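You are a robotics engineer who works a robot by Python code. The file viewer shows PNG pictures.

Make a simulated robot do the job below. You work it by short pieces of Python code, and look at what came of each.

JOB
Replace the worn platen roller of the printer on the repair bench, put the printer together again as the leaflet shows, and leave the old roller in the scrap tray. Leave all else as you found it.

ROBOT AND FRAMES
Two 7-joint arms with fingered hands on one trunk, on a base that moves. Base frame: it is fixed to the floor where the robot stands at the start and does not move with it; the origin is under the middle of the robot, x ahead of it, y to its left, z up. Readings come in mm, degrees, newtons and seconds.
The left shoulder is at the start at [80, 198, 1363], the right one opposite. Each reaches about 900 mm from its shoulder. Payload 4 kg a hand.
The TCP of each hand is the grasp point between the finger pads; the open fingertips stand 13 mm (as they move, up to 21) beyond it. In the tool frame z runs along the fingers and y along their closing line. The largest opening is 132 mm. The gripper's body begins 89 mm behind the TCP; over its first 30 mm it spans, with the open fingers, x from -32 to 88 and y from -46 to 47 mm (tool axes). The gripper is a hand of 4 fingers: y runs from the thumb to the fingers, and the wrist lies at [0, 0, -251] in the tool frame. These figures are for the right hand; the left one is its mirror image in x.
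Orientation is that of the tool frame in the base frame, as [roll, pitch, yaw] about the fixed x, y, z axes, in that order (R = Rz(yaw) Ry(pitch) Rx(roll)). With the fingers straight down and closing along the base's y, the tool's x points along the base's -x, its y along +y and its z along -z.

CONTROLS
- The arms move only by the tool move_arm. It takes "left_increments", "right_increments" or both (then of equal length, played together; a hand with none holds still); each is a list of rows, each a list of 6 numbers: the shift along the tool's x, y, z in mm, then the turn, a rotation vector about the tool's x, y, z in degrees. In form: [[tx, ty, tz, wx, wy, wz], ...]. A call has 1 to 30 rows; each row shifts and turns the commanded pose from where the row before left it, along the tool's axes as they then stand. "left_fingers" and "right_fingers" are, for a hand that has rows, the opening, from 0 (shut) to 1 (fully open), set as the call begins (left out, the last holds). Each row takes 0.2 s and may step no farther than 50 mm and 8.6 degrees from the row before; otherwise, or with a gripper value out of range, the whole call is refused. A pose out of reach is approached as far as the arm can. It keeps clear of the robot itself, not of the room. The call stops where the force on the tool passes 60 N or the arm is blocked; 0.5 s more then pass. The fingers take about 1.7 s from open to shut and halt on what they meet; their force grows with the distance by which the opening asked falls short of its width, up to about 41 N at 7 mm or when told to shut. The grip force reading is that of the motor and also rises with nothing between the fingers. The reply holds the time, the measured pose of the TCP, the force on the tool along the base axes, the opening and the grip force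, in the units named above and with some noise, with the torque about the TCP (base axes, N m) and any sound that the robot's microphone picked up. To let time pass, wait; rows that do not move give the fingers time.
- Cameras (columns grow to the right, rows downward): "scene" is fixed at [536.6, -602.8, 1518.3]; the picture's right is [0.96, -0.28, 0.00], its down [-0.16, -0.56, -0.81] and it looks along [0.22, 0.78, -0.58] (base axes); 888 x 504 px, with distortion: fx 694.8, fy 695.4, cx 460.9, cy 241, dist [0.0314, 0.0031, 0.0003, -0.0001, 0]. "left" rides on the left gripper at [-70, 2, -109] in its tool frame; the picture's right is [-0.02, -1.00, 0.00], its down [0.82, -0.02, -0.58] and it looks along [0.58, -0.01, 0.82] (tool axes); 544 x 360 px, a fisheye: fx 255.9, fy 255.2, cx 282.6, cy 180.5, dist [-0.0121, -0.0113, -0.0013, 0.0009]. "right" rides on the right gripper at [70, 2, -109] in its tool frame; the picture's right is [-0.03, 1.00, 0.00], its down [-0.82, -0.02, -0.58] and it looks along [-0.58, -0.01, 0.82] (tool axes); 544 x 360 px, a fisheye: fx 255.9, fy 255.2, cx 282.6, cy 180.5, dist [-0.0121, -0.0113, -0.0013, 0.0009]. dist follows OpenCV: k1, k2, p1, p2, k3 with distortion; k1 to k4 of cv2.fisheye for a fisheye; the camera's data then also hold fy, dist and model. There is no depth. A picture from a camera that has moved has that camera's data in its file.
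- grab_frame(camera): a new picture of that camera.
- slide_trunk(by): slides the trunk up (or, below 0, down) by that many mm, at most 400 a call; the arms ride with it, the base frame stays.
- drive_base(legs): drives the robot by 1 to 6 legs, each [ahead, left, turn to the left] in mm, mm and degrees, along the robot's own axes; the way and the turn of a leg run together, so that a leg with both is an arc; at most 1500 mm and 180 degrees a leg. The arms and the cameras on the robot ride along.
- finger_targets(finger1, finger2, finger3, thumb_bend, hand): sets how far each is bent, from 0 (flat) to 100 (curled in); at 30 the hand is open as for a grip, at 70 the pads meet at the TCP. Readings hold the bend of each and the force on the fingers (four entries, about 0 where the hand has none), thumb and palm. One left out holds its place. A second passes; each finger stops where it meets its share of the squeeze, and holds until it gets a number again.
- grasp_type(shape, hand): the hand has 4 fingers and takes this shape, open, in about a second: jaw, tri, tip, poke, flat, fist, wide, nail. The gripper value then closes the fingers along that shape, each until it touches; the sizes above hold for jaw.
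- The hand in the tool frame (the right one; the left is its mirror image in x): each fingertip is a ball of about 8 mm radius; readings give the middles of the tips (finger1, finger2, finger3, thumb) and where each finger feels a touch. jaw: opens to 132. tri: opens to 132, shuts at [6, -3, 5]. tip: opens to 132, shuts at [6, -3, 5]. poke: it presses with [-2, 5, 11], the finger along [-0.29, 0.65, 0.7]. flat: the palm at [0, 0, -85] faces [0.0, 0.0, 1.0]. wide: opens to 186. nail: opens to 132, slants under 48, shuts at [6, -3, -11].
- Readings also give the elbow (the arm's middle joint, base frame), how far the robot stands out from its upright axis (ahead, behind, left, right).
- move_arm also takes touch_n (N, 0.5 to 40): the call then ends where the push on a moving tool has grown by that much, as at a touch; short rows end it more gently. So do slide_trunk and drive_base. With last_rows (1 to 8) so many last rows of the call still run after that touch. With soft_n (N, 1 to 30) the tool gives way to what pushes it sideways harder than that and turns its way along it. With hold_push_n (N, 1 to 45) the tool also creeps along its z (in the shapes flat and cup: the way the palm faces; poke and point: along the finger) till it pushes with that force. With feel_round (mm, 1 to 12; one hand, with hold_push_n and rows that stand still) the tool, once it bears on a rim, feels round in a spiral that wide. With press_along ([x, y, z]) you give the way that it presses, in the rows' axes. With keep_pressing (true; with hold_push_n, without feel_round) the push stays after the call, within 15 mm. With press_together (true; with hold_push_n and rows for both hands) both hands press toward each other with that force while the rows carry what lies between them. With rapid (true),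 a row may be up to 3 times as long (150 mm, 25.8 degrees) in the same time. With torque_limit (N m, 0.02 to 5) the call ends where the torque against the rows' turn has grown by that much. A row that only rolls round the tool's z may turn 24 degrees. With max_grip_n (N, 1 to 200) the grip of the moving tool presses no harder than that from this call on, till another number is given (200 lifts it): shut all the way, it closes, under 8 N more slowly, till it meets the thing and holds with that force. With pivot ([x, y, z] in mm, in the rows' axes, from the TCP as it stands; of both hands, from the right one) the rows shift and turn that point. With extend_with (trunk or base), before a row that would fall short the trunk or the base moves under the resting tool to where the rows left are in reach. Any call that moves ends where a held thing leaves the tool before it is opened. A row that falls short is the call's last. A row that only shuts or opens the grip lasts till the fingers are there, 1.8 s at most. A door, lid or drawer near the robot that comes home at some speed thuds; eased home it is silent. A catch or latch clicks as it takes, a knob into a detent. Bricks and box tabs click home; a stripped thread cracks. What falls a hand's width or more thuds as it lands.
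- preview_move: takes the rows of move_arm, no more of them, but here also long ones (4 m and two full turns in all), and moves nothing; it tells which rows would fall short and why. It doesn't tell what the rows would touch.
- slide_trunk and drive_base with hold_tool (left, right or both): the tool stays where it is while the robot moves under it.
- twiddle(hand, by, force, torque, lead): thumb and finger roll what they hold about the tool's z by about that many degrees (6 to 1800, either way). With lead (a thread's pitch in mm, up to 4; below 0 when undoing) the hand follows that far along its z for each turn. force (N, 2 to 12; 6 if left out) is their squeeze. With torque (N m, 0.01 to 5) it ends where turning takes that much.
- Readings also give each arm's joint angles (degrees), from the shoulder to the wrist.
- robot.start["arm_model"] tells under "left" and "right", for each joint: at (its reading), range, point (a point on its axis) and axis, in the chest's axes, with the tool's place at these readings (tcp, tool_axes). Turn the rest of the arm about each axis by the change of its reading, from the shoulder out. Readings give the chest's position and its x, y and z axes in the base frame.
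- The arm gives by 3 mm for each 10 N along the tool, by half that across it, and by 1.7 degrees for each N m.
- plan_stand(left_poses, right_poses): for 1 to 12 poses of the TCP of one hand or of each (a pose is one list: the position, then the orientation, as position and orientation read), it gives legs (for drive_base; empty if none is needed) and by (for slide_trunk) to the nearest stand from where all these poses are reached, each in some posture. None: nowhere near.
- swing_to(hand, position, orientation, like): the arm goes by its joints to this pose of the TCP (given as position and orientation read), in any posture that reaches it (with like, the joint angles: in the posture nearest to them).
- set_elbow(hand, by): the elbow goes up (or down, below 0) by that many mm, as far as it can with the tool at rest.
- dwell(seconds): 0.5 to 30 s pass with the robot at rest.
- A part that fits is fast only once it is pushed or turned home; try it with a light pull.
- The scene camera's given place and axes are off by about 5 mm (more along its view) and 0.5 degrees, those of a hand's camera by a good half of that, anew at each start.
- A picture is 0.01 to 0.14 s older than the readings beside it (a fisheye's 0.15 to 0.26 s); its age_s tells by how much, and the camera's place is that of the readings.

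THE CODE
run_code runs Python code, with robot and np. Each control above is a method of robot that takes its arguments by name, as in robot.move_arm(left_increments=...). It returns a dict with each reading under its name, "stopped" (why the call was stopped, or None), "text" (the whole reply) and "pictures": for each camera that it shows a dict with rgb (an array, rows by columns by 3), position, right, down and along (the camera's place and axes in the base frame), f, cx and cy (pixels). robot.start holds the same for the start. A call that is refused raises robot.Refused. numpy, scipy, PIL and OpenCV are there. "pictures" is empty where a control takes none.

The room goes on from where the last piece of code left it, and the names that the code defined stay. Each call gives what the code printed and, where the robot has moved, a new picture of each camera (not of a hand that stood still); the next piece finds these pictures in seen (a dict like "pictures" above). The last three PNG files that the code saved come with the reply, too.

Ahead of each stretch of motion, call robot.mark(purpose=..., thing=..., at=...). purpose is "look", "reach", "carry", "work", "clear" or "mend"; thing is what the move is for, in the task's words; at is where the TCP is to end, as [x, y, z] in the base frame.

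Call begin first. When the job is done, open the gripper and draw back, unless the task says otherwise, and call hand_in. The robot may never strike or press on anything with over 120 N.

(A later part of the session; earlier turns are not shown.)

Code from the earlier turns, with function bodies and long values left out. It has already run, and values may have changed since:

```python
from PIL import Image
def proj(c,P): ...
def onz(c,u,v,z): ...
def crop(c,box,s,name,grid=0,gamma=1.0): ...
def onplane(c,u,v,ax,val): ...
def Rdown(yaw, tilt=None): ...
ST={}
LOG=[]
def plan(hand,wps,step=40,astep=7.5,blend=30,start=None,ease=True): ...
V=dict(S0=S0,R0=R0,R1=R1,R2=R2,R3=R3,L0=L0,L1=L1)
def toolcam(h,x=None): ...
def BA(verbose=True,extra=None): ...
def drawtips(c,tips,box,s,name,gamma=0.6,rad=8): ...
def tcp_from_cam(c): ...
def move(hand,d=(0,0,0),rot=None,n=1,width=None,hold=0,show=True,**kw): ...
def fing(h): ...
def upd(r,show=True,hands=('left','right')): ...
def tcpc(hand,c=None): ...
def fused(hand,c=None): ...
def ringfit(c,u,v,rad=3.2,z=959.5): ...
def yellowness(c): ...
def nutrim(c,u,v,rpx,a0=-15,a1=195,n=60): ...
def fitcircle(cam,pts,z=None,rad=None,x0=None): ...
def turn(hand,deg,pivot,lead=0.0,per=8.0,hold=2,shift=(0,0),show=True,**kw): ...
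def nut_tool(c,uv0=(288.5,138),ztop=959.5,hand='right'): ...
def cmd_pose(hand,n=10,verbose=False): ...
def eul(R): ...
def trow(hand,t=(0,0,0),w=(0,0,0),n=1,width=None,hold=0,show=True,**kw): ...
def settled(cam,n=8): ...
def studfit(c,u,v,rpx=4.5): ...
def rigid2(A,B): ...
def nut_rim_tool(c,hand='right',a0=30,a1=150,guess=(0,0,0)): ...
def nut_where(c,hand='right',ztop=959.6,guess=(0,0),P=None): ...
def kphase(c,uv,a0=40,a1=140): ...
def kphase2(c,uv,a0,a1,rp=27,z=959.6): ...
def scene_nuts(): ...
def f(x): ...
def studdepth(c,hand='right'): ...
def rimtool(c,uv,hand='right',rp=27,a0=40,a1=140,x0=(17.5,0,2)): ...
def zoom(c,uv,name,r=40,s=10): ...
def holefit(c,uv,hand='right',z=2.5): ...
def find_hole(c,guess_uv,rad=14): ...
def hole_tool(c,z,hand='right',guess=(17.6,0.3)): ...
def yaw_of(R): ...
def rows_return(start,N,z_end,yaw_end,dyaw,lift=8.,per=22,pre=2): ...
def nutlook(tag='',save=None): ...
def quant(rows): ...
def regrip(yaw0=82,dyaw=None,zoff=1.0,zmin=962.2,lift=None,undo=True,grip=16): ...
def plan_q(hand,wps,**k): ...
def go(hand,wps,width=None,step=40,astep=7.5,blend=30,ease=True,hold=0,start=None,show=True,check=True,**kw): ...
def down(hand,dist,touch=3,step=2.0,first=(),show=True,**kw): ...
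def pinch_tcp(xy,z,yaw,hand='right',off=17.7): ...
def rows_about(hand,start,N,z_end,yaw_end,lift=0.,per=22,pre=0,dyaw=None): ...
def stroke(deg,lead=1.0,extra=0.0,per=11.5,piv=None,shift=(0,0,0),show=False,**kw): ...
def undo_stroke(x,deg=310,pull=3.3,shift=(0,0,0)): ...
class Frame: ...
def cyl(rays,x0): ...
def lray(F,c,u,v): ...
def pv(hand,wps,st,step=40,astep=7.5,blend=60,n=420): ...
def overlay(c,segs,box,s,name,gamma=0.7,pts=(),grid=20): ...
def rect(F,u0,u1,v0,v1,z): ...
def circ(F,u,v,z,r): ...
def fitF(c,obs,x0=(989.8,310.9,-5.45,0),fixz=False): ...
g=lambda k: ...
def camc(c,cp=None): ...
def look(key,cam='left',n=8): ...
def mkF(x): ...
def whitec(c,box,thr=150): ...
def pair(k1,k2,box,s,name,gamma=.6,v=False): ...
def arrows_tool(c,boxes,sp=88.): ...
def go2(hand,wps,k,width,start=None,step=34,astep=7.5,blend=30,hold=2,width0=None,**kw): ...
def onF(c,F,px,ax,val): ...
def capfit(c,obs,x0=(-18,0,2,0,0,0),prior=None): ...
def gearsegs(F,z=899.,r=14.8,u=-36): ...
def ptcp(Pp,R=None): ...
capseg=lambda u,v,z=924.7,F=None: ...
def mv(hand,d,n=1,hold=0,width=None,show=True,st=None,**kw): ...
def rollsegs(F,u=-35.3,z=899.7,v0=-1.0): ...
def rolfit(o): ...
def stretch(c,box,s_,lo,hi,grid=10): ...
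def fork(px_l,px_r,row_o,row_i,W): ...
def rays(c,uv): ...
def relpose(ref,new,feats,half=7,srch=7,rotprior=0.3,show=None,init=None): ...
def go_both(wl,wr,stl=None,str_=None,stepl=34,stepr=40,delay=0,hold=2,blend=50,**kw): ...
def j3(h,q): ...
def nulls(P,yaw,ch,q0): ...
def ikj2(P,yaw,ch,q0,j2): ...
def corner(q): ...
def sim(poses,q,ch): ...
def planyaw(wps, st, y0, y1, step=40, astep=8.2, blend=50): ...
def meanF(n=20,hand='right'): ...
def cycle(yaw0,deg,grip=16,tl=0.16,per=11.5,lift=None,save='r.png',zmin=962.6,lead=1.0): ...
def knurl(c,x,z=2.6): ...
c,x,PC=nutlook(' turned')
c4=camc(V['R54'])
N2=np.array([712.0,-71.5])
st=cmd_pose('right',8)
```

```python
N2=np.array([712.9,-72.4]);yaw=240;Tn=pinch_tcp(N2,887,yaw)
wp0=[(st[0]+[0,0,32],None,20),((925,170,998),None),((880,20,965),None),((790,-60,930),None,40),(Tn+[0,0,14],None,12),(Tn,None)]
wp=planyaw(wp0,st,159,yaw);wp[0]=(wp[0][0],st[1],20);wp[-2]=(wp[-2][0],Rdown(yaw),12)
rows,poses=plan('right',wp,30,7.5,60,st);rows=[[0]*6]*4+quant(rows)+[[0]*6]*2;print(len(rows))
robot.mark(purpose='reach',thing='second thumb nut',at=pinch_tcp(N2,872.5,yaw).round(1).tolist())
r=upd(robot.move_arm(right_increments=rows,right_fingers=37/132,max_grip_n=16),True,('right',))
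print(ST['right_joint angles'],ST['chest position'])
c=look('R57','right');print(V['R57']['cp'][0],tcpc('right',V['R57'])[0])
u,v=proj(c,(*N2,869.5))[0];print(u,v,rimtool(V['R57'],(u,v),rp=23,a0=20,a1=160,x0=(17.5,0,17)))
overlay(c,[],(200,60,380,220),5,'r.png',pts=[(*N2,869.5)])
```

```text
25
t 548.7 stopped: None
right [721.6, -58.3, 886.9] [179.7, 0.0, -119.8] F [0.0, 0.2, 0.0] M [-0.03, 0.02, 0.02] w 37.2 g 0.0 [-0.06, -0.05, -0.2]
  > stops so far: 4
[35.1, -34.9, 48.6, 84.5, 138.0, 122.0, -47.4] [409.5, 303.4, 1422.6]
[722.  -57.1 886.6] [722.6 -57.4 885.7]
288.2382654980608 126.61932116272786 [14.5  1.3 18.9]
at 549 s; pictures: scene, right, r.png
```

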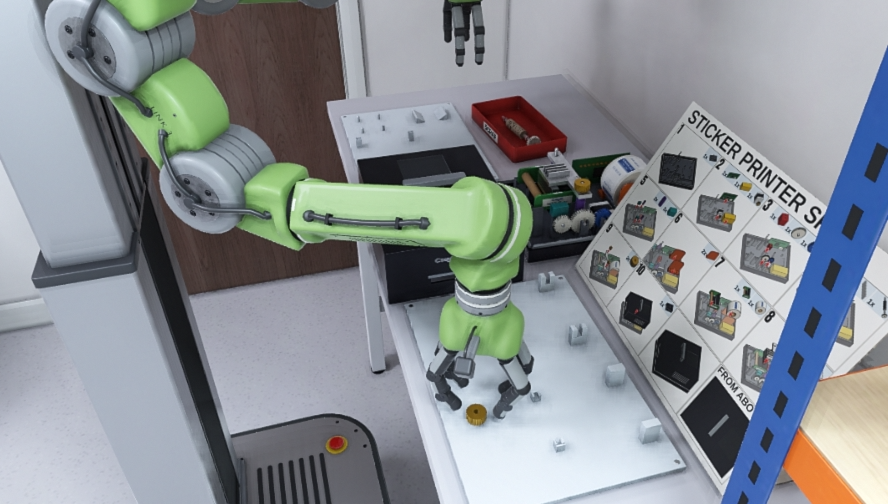

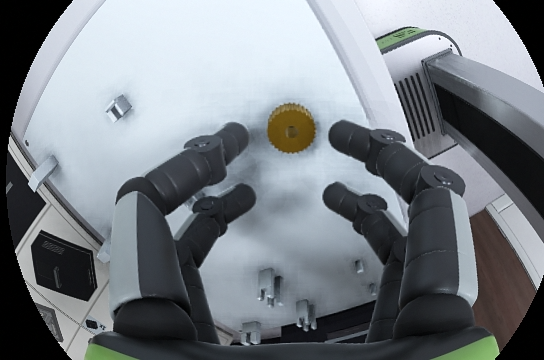

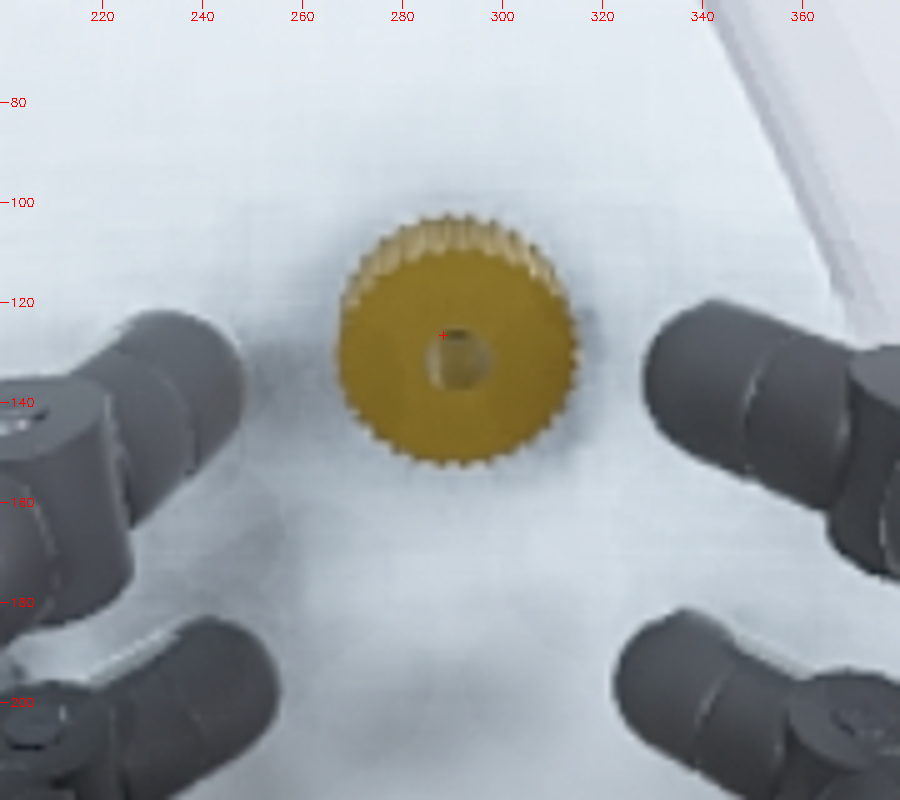

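```python
p=onplane(toolcam('right'),291.3,131.6,2,17.0);print(p)
dx,dy=round((p[0]-17.9)*0.9,1),round((p[1]-0.6)*0.9,1)
r=upd(robot.move_arm(right_increments=[[dx,dy,4.5,0,0,0],[0,0,4.5,0,0,0],[0,0,3.2,0,0,0],[0,0,1.8,0,0,0],[0]*6,[0]*6],touch_n=4),True,('right',))
c=look('R58','right');print(V['R58']['cp'][0],tcpc('right',V['R58'])[0])
print(rimtool(V['R58'],(288,138),rp=26,a0=20,a1=160,x0=(17.5,0,3)))
drawtips(V['R58'],ST['right_fingertips'],(220,85,360,195),7,'r.png',0.7,7.8)
```

```text
[14.9  1.8 17. ]
t 550.1 stopped: None
right [722.2, -53.6, 872.2] [179.8, 0.0, -119.8] F [0.3, -0.6, 0.9] M [-0.05, -0.03, -0.04] w 37.3 g 0.1 [-0.79, -0.5, 0.96]
  > stops so far: 4
[722.2 -54.2 872.6] [723.3 -54.5 873.6]
[19.5  0.5  3.1]
at 550 s; pictures: scene, right, r.png
```

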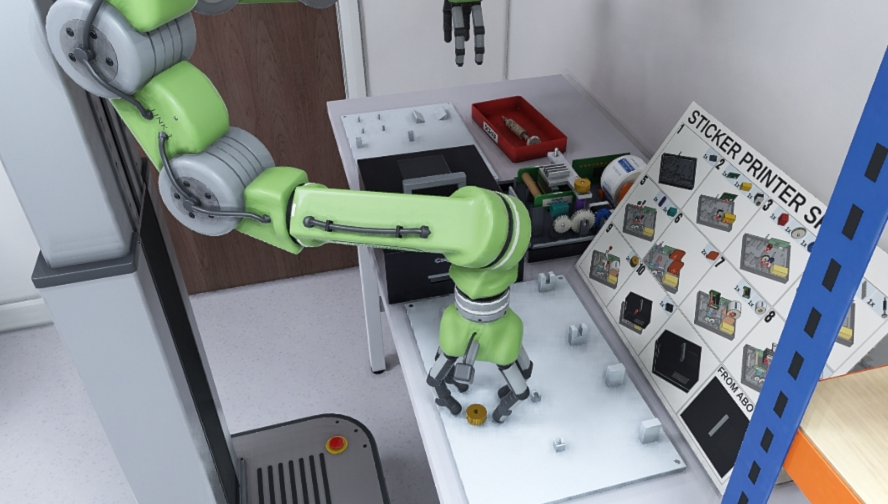

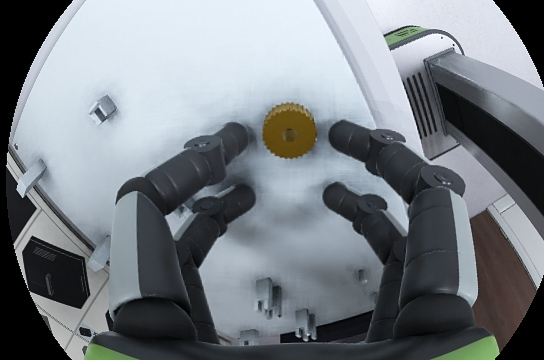

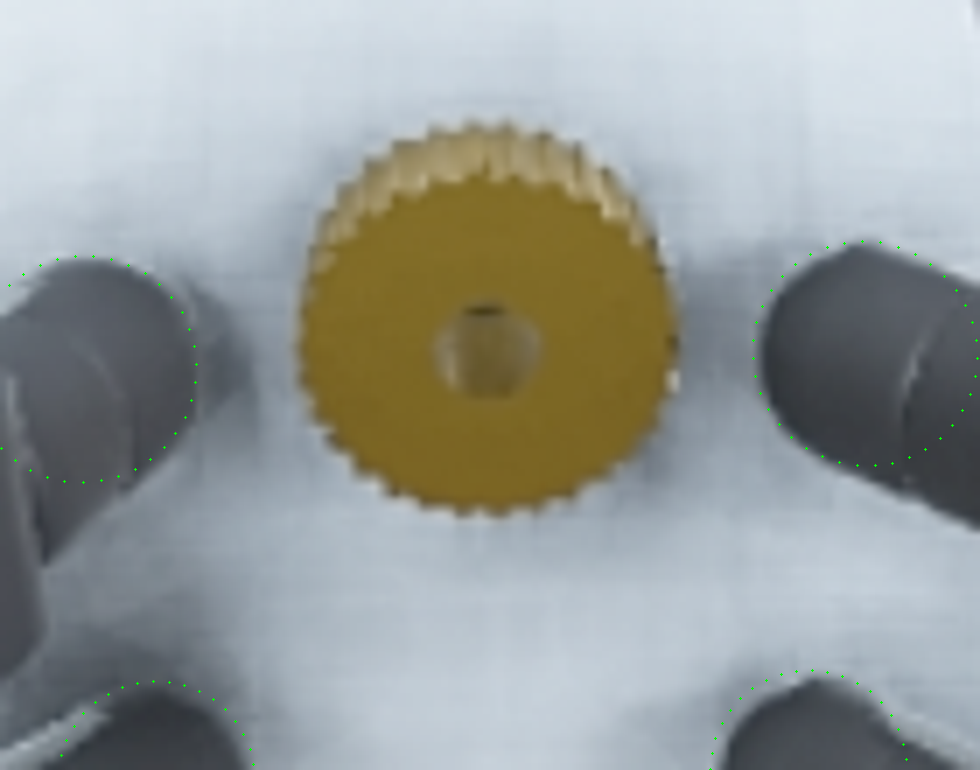

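```python
r=upd(robot.move_arm(right_increments=[[0.9,0,0.2,0,0,0]]+[[0]*6]*7,right_fingers=0,max_grip_n=16),True,('right',))
print(ST['right_finger forces'],ST['right_fingertips'])
c=look('R59','right');x=rimtool(V['R59'],(289,136),rp=26,a0=40,a1=140,x0=(17.5,0,3));print(x)
SL=np.array([991.7,360.4])
if not r['stopped'] and ST['right_finger forces'][0]>3 and abs(x[0]-18)<1.8:
    robot.mark(purpose='carry',thing='second thumb nut to the left stud',at=pinch_tcp(SL,964,20).round(1).tolist())
    r=upd(robot.move_arm(right_increments=[[0,0,-4,0,0,0],[0,0,-8,0,0,0],[0,0,-8,0,0,0],[0,0,-5,0,0,0]]),True,('right',))
    print(ST['right_finger forces'],ST['right_fingertips'])
    c=look('R60','right');print(rimtool(V['R60'],(290,137),rp=26,a0=40,a1=140,x0=(17.5,0,3)))
    pair('R59','R60',(240,90,340,180),6,'r.png',gamma=.7)
```

```text
t 552.6 stopped: None
right [722.0, -56.1, 871.2] [179.7, 0.0, -119.8] F [-1.4, -0.6, 0.8] M [0.03, 0.0, 0.0] w 11.9 g 6.8 [0.3, 0.17, 1.14]
  > stops so far: 4
[6.9, 0.0, 0.0, 0.1, 6.9, 0.1] [[18.3, 18.3, 4.3], [-17.9, 7.4, 4.5], [-18.1, -3.5, 4.5], [18.3, -15.2, 5.0]]
[20.7  2.1  1.5]
at 553 s; pictures: scene, right
```

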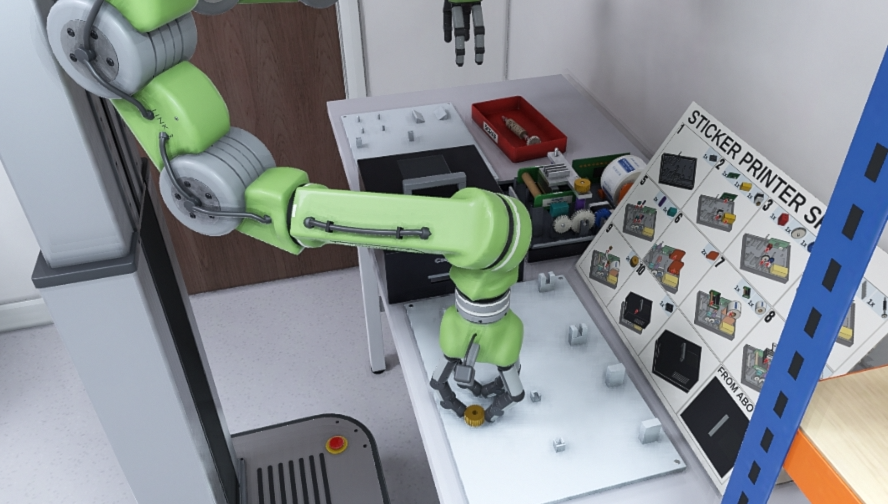

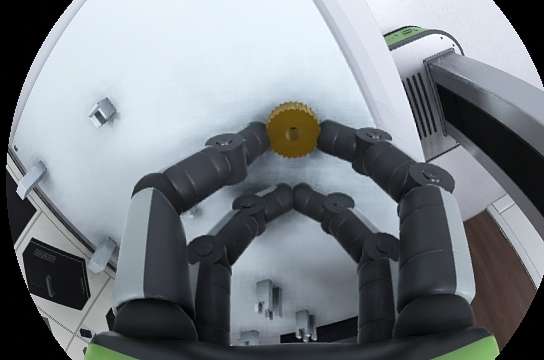

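```python
pair('R47','R59',(240,90,340,180),6,'r.png',gamma=.7)
drawtips(V['R59'],ST['right_fingertips'],(220,85,360,195),7,'r2.png',0.7,7.8)
print(rimtool(V['R59'],(293,134),rp=26,a0=40,a1=140,x0=(17.5,0,3)),onplane(toolcam('right'),293,134,2,2.8))
print(LOG[-1]['text'][-700:])
```

```text
[20.3  2.2  2.1] [20.   2.2  2.8]
p_force: 6.8
right_shape: jaw
right_bend: [63.0, 70.0, 72.0, 65.0]
right_finger forces: [6.9, 0.0, 0.0, 0.1, 6.9, 0.1]
right_fingertips: [[18.3, 18.3, 4.3], [-17.9, 7.4, 4.5], [-18.1, -3.5, 4.5], [18.3, -15.2, 5.0]]
right_touch: [[20.4, 13.3, 4.6], -, -, [20.2, -9.6, 4.9]]
right_joint angles: [34.6, -33.9, 46.3, 83.8, 139.8, 119.0, -45.1]
right_elbow: [470.8, 117.2, 1130.5]
right joints allow a turn about the tool's z of: [220.0, -110.0]
trunk travel left (down, up): [-832.0, 8.0]
robot x, y, heading: [406.1, 300.9, 0.2]
stands out: [566.0, 275.0, 434.0, 445.0]
chest position: [409.6, 303.4, 1422.6]
chest axes: [[1.0, 0.0, -0.0016], [0.0, 1.0, -0.0002], [0.0016, 0.0002, 1.0]]
stops so far: 4
at 553 s; pictures: r.png, r2.png
```

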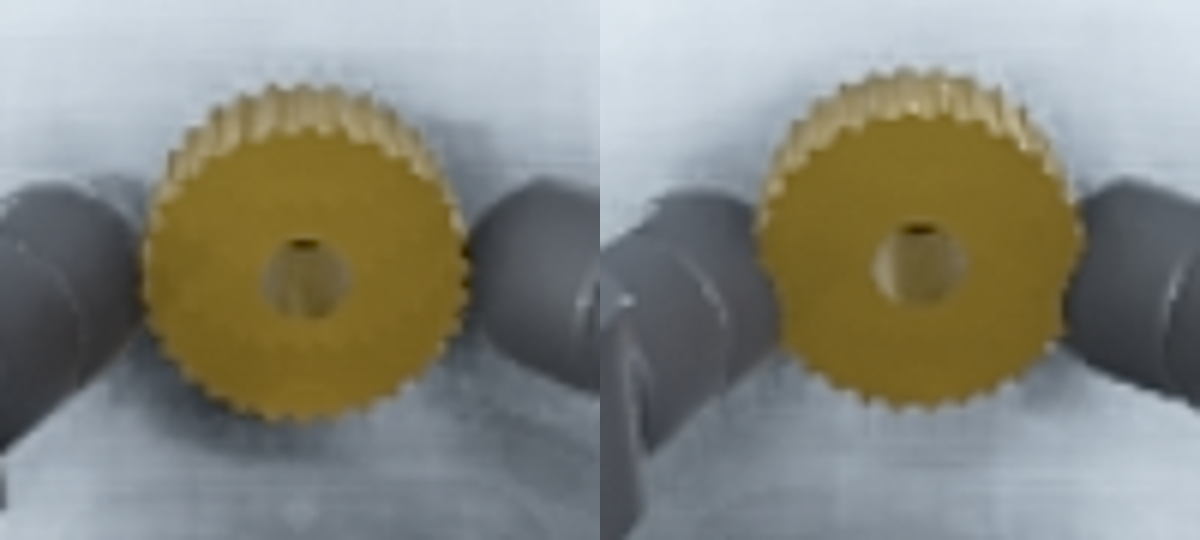

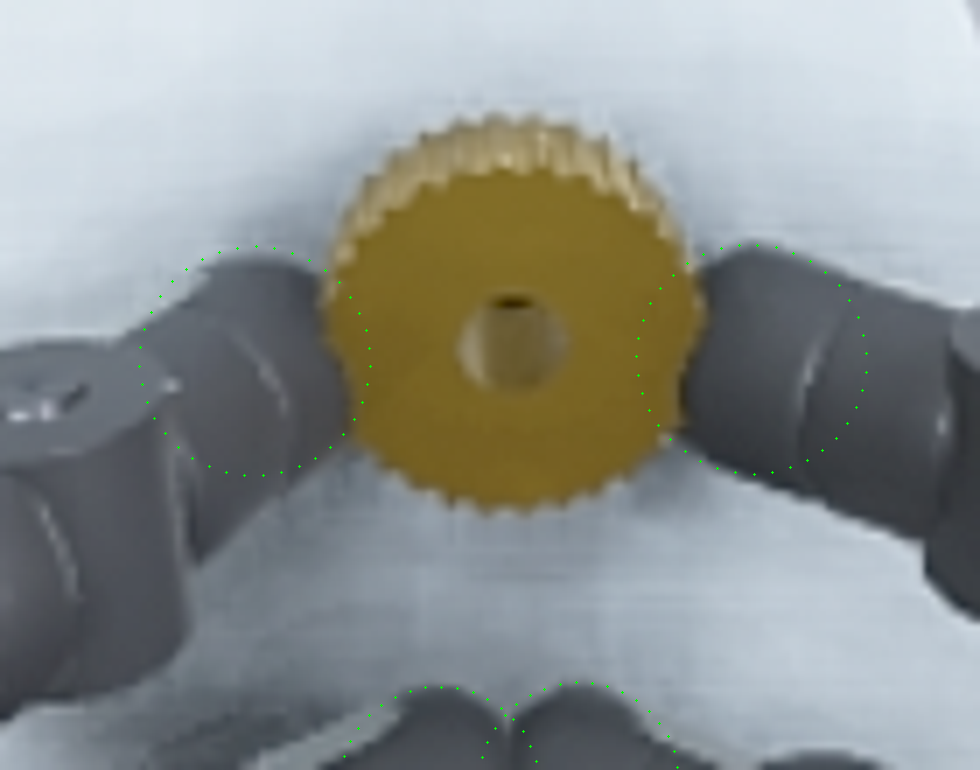

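```python
robot.mark(purpose='mend',thing='centre the pinch on the second thumb nut',at=[720.5,-55.6,872.6])
r=upd(robot.move_arm(right_increments=[[0,0,-0.4,0,0,0],[0]*6,[0]*6,[1.7,1.2,0,0,0,0],[0]*6,[0]*6,[0]*6],right_fingers=33/132),True,('right',))
c=look('R61','right');print(V['R61']['cp'][0],tcpc('right',V['R61'])[0])
x=rimtool(V['R61'],(290,137),rp=26,a0=20,a1=160,x0=(17.5,0,3));print(x,x[0]+0.47*(x[2]-3.2))
drawtips(V['R61'],ST['right_fingertips'],(220,85,360,195),7,'r.png',0.7,7.8)
```

```text
t 555.0 stopped: None
right [721.3, -56.1, 872.8] [179.7, 0.0, -119.8] F [0.0, -0.7, 0.8] M [0.01, 0.01, 0.05] w 32.5 g 0.0 [-0.15, -0.13, 0.2]
  > stops so far: 4
[719.9 -55.9 872.8] [721.8 -56.7 871.7]
[18.4  1.3  2.8] 18.1972492397087
at 555 s; pictures: scene, right, r.png
```

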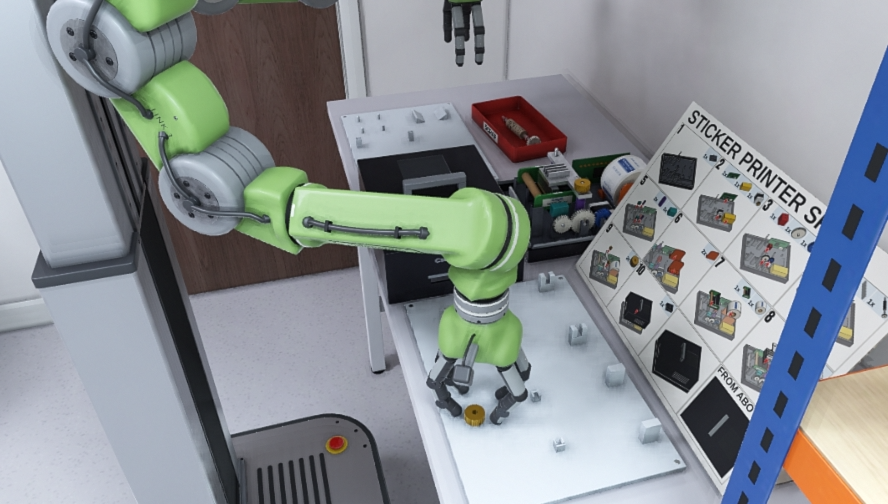

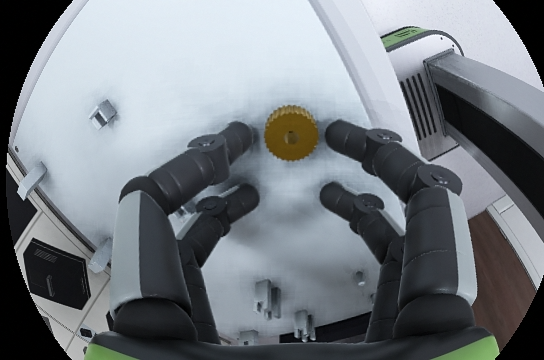

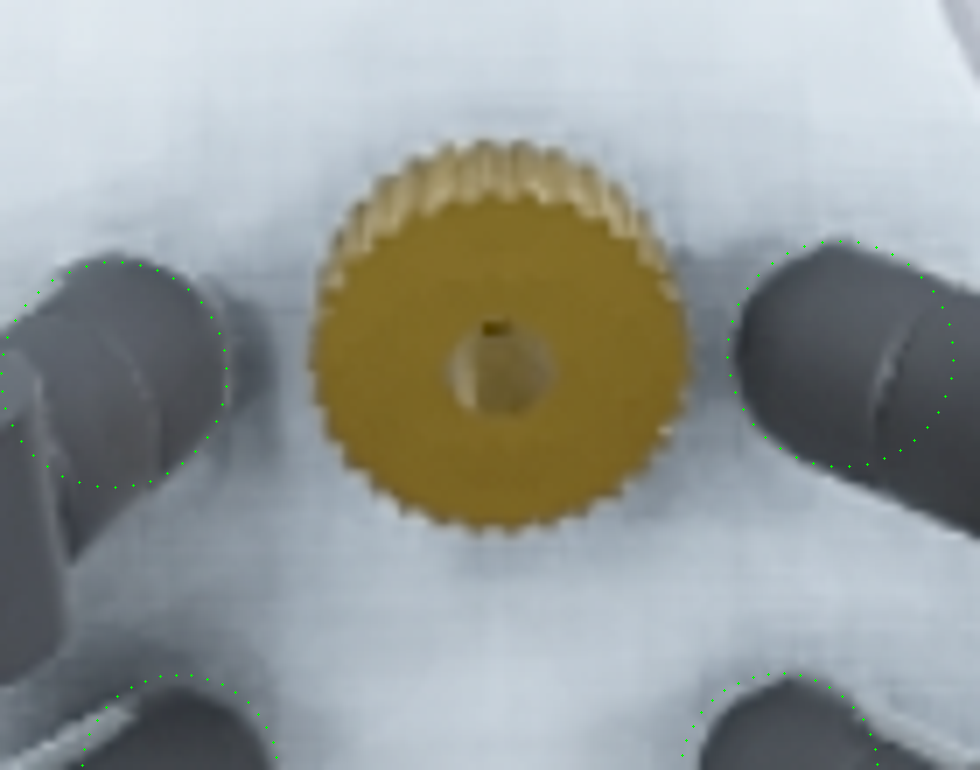

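```python
robot.mark(purpose='reach',thing='second thumb nut',at=[720.5,-55.9,872.5])
r=upd(robot.move_arm(right_increments=[[0,0,0.3,0,0,0]]+[[0]*6]*6,right_fingers=0,max_grip_n=16),True,('right',))
print(ST['right_finger forces'],ST['right_fingertips'],ST.get('right_touch'))
c=look('R59','right');x=rimtool(V['R59'],(290,137),rp=26,a0=40,a1=140,x0=(17.5,0,3));xx=x[0]+0.47*(x[2]-3.2);print(x,xx)
if not r['stopped'] and ST['right_finger forces'][0]>3 and abs(xx-18)<1.3:
    robot.mark(purpose='carry',thing='second thumb nut to the left stud',at=pinch_tcp(SL,964,20).round(1).tolist())
    r=upd(robot.move_arm(right_increments=[[0,0,-4,0,0,0],[0,0,-8,0,0,0],[0,0,-8,0,0,0],[0,0,-5,0,0,0]]),True,('right',))
    print(ST['right_finger forces'],ST['right_fingertips'],ST.get('right_touch'))
    c=look('R60','right');print(rimtool(V['R60'],(290,137),rp=26,a0=40,a1=140,x0=(17.5,0,3)))
    pair('R59','R60',(240,90,340,180),6,'r.png',gamma=.7)
    st=cmd_pose('right',8);T1=pinch_tcp(SL,984,20,off=38)
    wp=planyaw([((800,-55,940),None,50),((890,60,985),None),((925,270,1003),None,50),(T1,None)],st,240,380)
    print(T1,pv('right',wp,st,astep=8,blend=60))
    rows,poses=plan('right',wp,40,8,60,st);qs=sim(poses,np.array(ST['right_joint angles']),np.array(ST['chest position']))
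    print([corner(q).round(0).tolist() for q in qs[::2]],qs[-1].round(0))
    print([(p.round(0).tolist(),round(yaw_of(R))) for p,R in poses[::2]])
```

```text
t 556.9 stopped: None
right [721.3, -56.2, 872.4] [179.7, 0.0, -119.8] F [0.3, -0.2, 0.4] M [0.02, 0.01, -0.01] w 12.8 g 6.8 [0.02, 0.09, 0.87]
  > stops so far: 4
[8.4, 0.0, 0.0, 0.1, 8.5, 0.0] [[17.9, 20.6, 4.9], [-18.0, 4.4, 4.0], [-19.0, -5.7, 4.0], [17.7, -14.6, 4.8]] [[20.4, 14.4, 4.6], None, None, [19.0, -10.8, 5.0]]
[20.   2.4  1.3] 19.12404016428676
t 558.1 stopped: None
right [720.3, -56.3, 898.4] [179.7, 0.0, -119.8] F [-0.2, 0.7, 0.0] M [0.03, -0.01, 0.0] w 12.6 g 6.9 
  > stops so far: 4
[6.8, 0.0, 0.0, 0.0, 6.8, 0.0] [[17.9, 20.6, 4.9], [-18.0, 4.4, 4.0], [-19.0, -5.7, 4.0], [18.7, -15.8, 5.1]] [[20.3, 14.3, 5.3], None, None, [19.8, -9.7, 5.0]]
[17.7  2.2  5.8]
[956.  347.4 984. ] (20, 'every row is in reach | right ')
[[-24.0, -70.0], [-23.0, -86.0], [-25.0, -104.0], [-28.0, -121.0], [-27.0, -138.0], [-26.0, -153.0], [-20.0, -165.0], [-6.0, -172.0], [18.0, -169.0], [44.0, -160.0]] [ -27.   18.   48.   33.  138.  122. -125.]
[([730.0, -56.0, 903.0], -117), ([777.0, -53.0, 928.0], -103), ([822.0, -26.0, 951.0], -87), ([857.0, 17.0, 968.0], -72), ([885.0, 66.0, 982.0], -56), ([901.0, 123.0, 990.0], -41), ([910.0, 182.0, 995.0], -25), ([920.0, 240.0, 1000.0], -10), ([936.0, 297.0, 996.0], 6), ([953.0, 341.0, 986.0], 18)]
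at 558 s; pictures: scene, right, r.png
```

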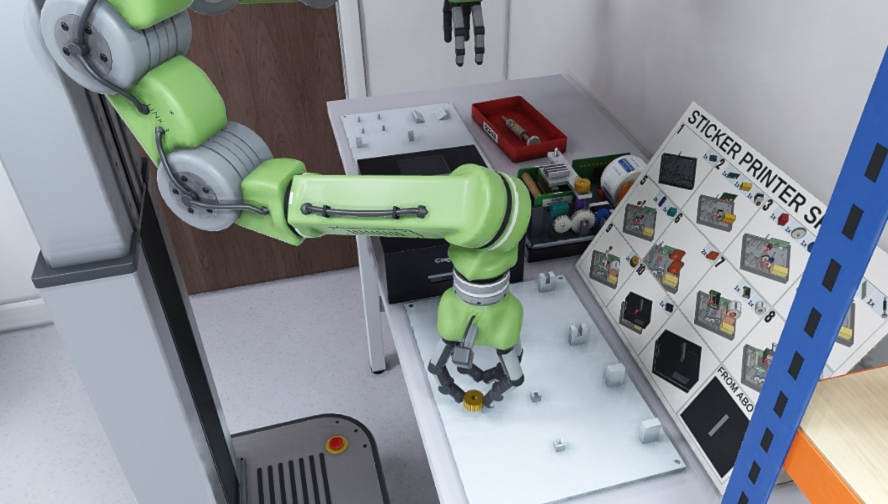

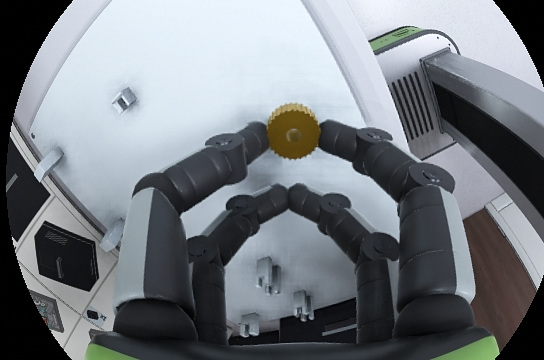

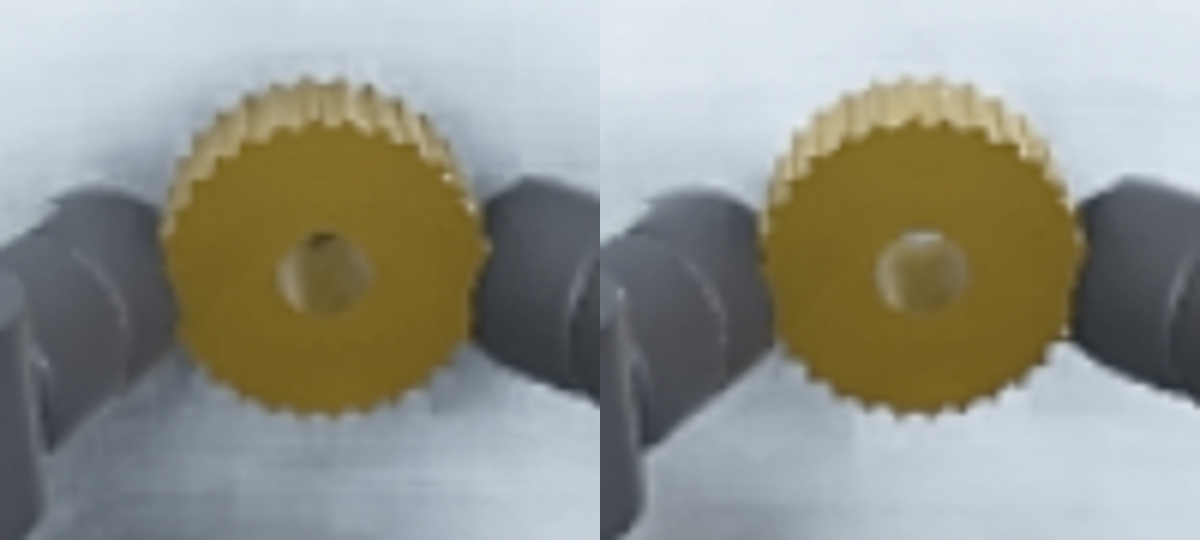

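```python
r=go('right',wp,astep=8,blend=60,hold=3,start=st)
print(ST['right_joint angles'],ST['chest position'],ST['right_finger forces'],ST.get('right_touch'))
c=look('R62','right');print(V['R62']['cp'][0],yaw_of(V['R62']['cp'][1]),tcpc('right',V['R62'])[0])
overlay(c,[],(200,30,380,190),5,'r.png',pts=[(*SL,959.1),(*SL,948)])
Image.fromarray(stretch(V['R62'],(268,62,304,98),24,60,220,grid=4)).save('r2.png')
print(hole_tool(V['R62'],3.0))
```

```text
t 563.6 stopped: None
right [956.1, 346.8, 982.9] [179.7, 0.0, 19.9] F [-0.5, 0.0, -0.2] M [0.03, 0.02, -0.03] w 11.8 g 7.6 [0.11, 0.22, -0.16]
  > stops so far: 4
[-27.5, 17.1, 48.1, 33.7, 137.5, 122.4, -124.9] [410.5, 304.2, 1422.6] [5.9, 0.0, 0.1, 0.0, 6.0, 0.0] [[20.7, 14.1, 5.6], None, None, [20.5, -9.7, 5.1]]
[955.8 347.6 983.8] 19.99364422375619 [955.5 347.2 983.1]
(array([20.9,  2.5,  3.4]), np.float64(0.09725126510853695), array([293.6, 132. ]))
at 564 s; pictures: scene, right, r.png, r2.png
```

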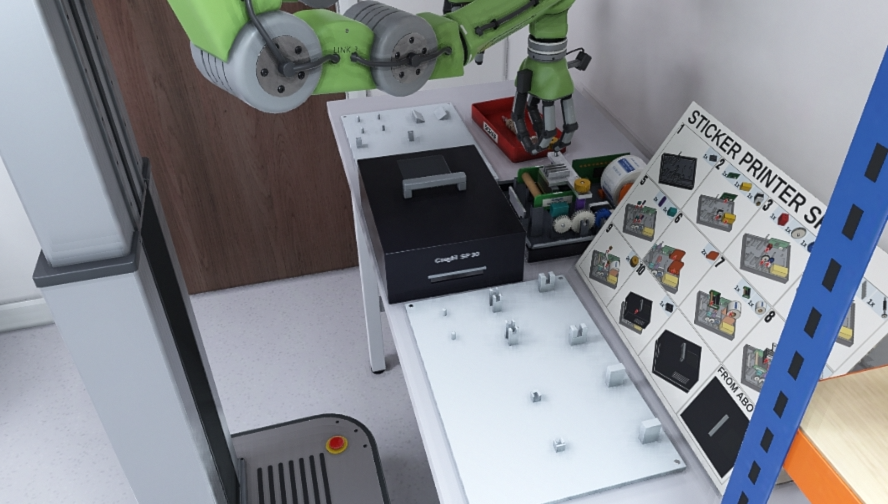

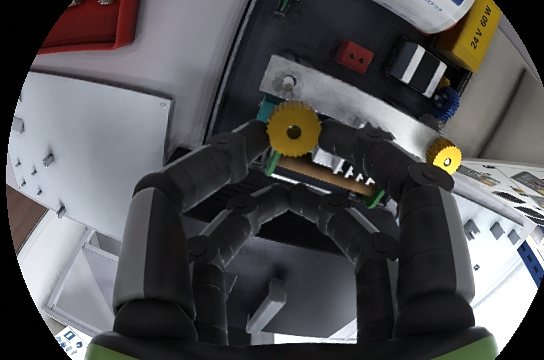

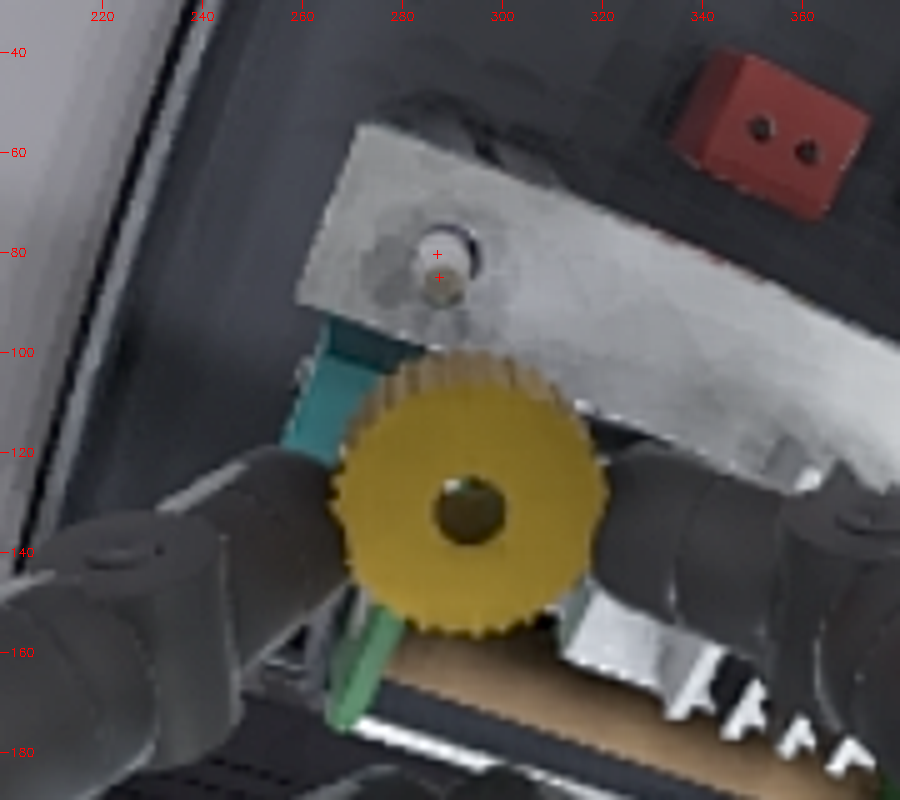

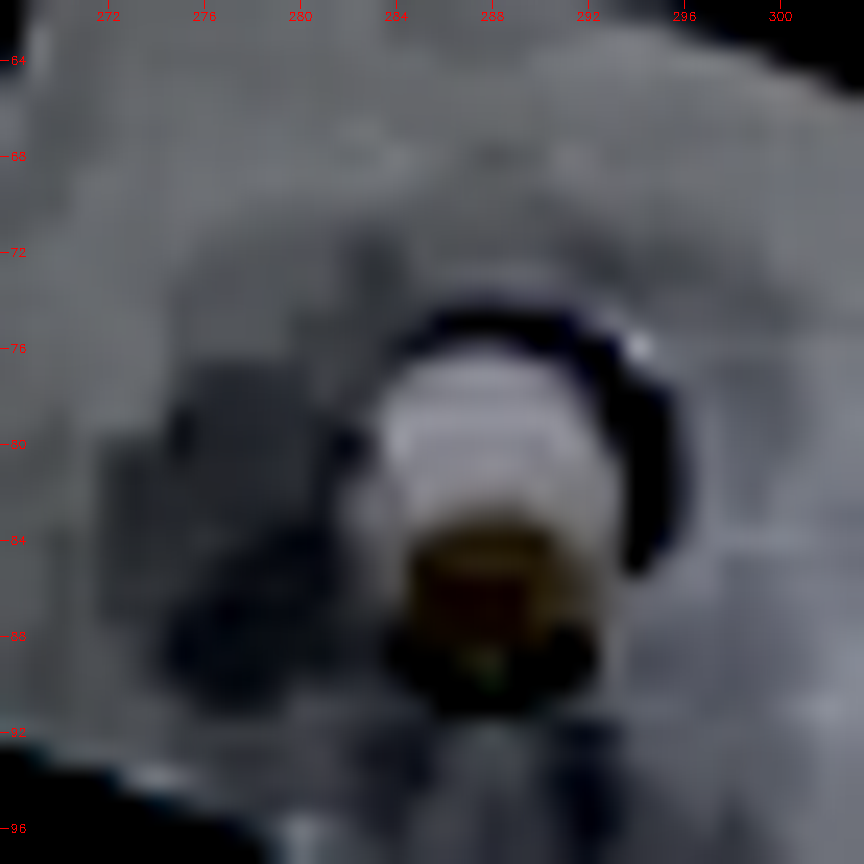

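```python
c=camc(V['R62']);S=onz(c,288.1,86.6,959.1);print('stud',S)
R20=Rdown(20);HOLE=np.array([21.9,2.5,0])
T2=np.array([S[0],S[1],975.5])-R20@HOLE
mid=T2+[0,0,3]-R20@np.array([4,0,0])
r=go('right',[(mid,R20,3),(T2,None)],step=9,blend=3,hold=2,start=V['R62']['cp'],check=False)
look('R63','right');print(V['R63']['cp'][0],tcpc('right',V['R63'])[0],ST['right_finger forces'])
h=hole_tool(V['R63'],3.0,guess=(21.5,2.5))[0];print('hole',h)
FT_L=[(272,55,948),(259,89,948),(352,55,880),(361,60,880),(373,53,880),(364,73,880),(405,41,892),(390,72,892),(448,68,892),(446,160,959.6),(162,102,858.5),(171,99,858.5),(137,42,886),(283,8,870),(483,32,893)]
P,R=relpose(V['R62'],V['R63'],FT_L,show=True,rotprior=0.2);print('true',P,'hole at',P+R@[h[0],h[1],0],'stud',S)
pair('R62','R63',(200,10,400,190),3.3,'r.png',gamma=.7)
```

```text
stud [991.  359.8 959.1]
t 565.3 stopped: None
right [971.1, 354.6, 976.8] [179.7, 0.0, 19.9] F [-0.1, 0.2, -0.2] M [0.0, 0.01, 0.04] w 12.0 g 7.9 [0.07, -0.08, -0.97]
  > stops so far: 4
[969.5 354.6 975.3] [968.7 355.5 976.7] [6.6, 0.0, 0.0, 0.0, 6.6, 0.1]
hole [20.5  2.4  3.5]
corr [-1.2 -1.4  1.3  0.2 -0.5  0.3] 
score [0.9 0.  0.9 0.9 1.  0.  1.  0.9 1.  0.2 1.  1.  1.  0.6 1. ] 
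res [[0.2, 0.3], [0.0, -0.0], [-0.4, -2.2], [-0.4, -2.2], [-0.3, -2.0], [-0.0, -0.0], [0.7, 1.7], [0.8, 1.9], [0.1, 0.1], [-0.0, -0.0], [0.1, -0.2], [-0.1, -0.2], [0.0, 1.4], [0.0, -0.0], [-0.2, -0.2]]
true [968.3 353.2 976.6] hole at [988.4 358.  976.8] stud [991.  359.8 959.1]
at 565 s; pictures: scene, right, r.png
```

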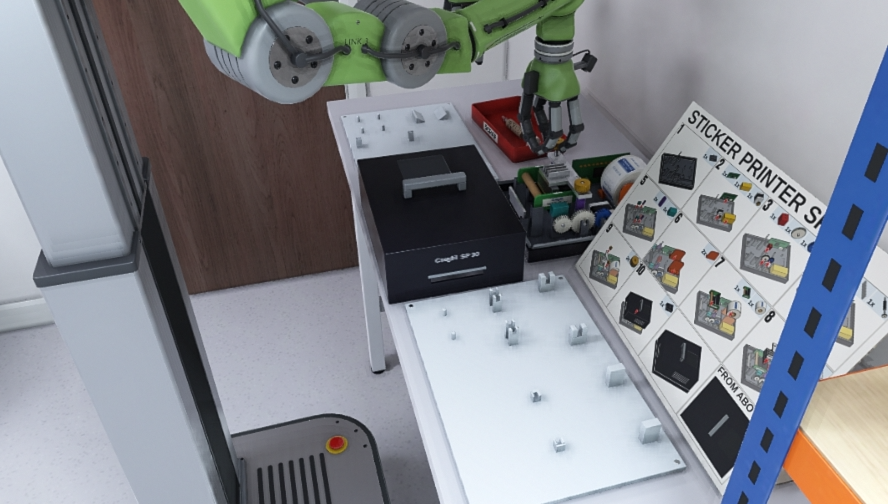

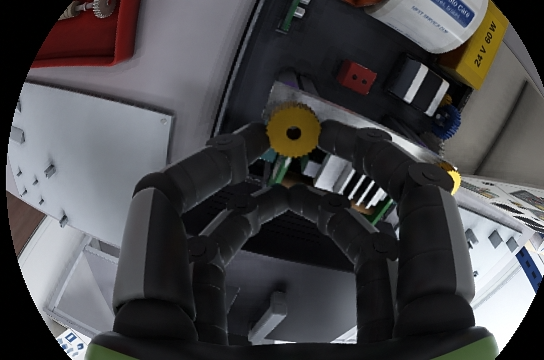

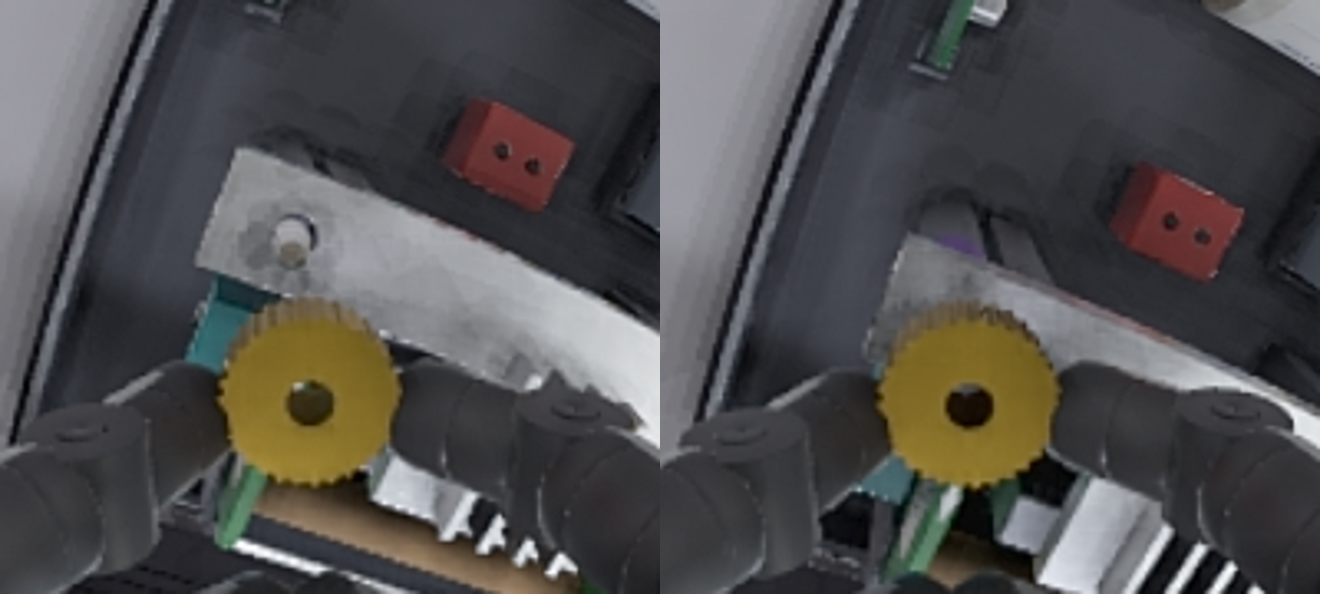

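```python
FT_L=[(272,55,948),(273,57,948),(162,102,858.5),(171,99,858.5),(137,42,886),(483,32,893)]
for rp in (0.1,0.3):
    P,R=relpose(V['R62'],V['R63'],FT_L,show=True,rotprior=rp);print('true',P,'hole at',P+R@[h[0],h[1],0],'stud',S)
Image.fromarray(np.hstack([stretch(V['R62'],(255,45,295,100),14,20,200,grid=5),stretch(V['R63'],(255,70,295,125),14,20,200,grid=5)])).save('r.png')
print(tcpc('right',V['R62']),tcpc('right',V['R63']))
```

```text
corr [-1.  -1.4  1.6  0.1 -0.1  0.1] 
score [0.9 0.9 1.  1.  1.  0.9] 
res [[0.0, 0.2], [0.1, 0.2], [-0.1, -0.7], [-0.2, -0.6], [0.0, 1.1], [0.0, -1.5]]
true [968.5 353.2 977. ] hole at [988.6 358.  977. ] stud [991.  359.8 959.1]
corr [-1.3 -1.7  1.   0.2 -0.5  0.4] 
score [0.9 0.9 1.  1.  1.  0.9] 
res [[0.0, 0.0], [0.1, 0.1], [0.1, -0.4], [-0.4, -0.2], [0.0, 1.1], [0.1, -0.2]]
true [968.2 352.9 976.3] hole at [988.3 357.8 976.5] stud [991.  359.8 959.1]
(array([955.5, 347.2, 983.1]), array([[ 0.9,  0.3,  0. ],
       [ 0.3, -0.9, -0. ],
       [-0. ,  0. , -1. ]])) (array([968.7, 355.5, 976.7]), array([[ 0.9,  0.3,  0. ],
       [ 0.3, -0.9, -0. ],
       [ 0. ,  0. , -1. ]]))
at 565 s; pictures: r.png
```

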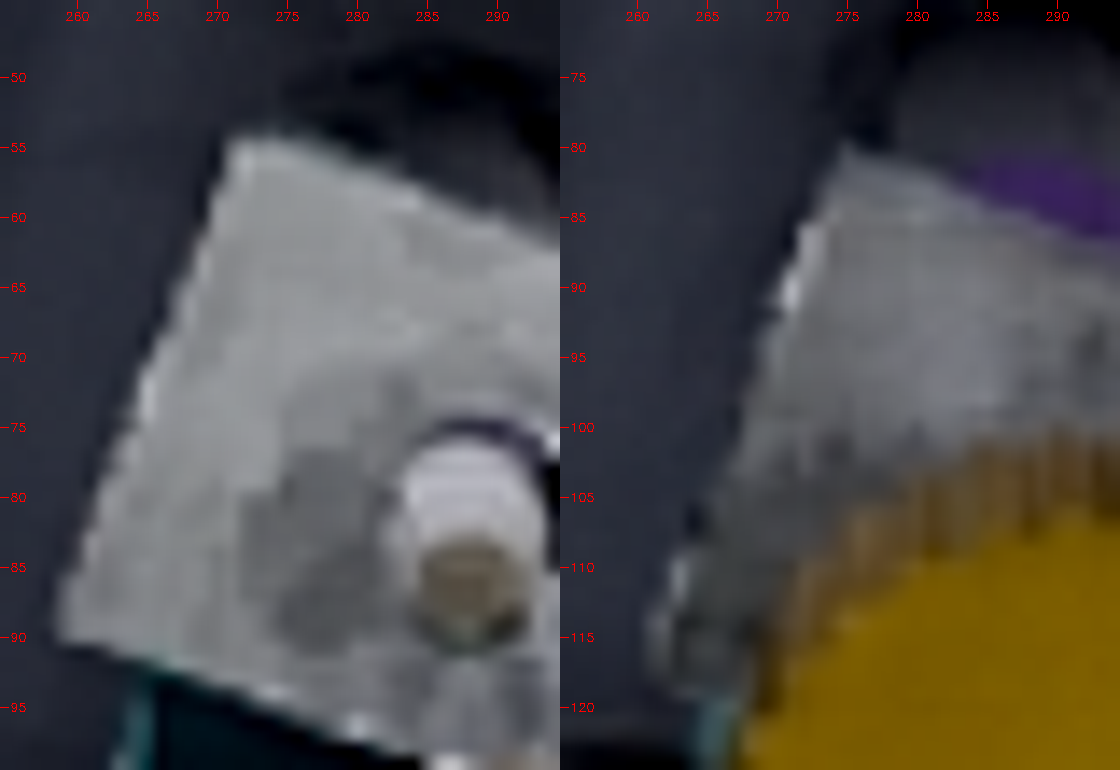

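```python
c2=camc(V['R62']);c3=camc(V['R63'])
for a,b in (((270.8,55.0),(273.8,82.3)),((258.5,90),(260.4,118.3))):
    A=onz(c2,*a,948);B=onz(c3,*b,948);B2=onz(c3,*b,947);print(A,B,'hand err',A-B,(A-B2)[:2])
print('low corner',onz(c2,271,54,942),onz(c3,274.7,79.7,942))
P,R=V['R63']['cp'];print('cmd hole',P+R@[h[0],h[1],0],'stud',S)
```

```text
[1002.6  373.4  948. ] [1003.9  374.3  948. ] hand err [-1.3 -0.9  0. ] [-1.1 -0.9]
[981.4 373.7 948. ] [982.2 374.9 948. ] hand err [-0.8 -1.2  0. ] [-0.4 -1.2]
low corner [1002.5  373.5  942. ] [1004.2  374.1  942. ]
cmd hole [989.6 359.3 975.3] stud [991.  359.8 959.1]
at 565 s; pictures: none, as the robot has not moved
```

```python
t=R20.T@np.array([2.3,1.4,0])
rows=[[round(t[0],1),round(t[1],1),0,0,0,0],[0,0,0.6,0,0,0]]+[[0,0,1.4,0,0,0]]*8
r=upd(robot.move_arm(right_increments=rows,touch_n=2.5),True,('right',))
look('R64','right');print(V['R64']['cp'][0],tcpc('right',V['R64'])[0],ST['right_finger forces'])
h=hole_tool(V['R64'],2.5,guess=(20.5,2.5))[0];print('hole',h)
pair('R63','R64',(240,70,340,180),6,'r.png',gamma=.6)
```

```text
t 567.9 stopped: stopped in row 10 (right hand): the force on the tool changed by as much as was asked; the commanded pose now lies on the row's line, as far along as the tool got
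right [971.0, 355.7, 965.4] [179.7, 0.0, 19.9] F [-2.2, -1.6, 0.2] M [-0.03, 0.0, -0.01] w 11.4 g 9.2 
  > stops so far: 4
[971.6 356.  964.8] [970.5 355.6 965.2] [8.5, 0.0, 0.0, 0.1, 8.3, 0.1]
hole [20.1  2.5  3.3]
at 568 s; pictures: scene, right, r.png
```

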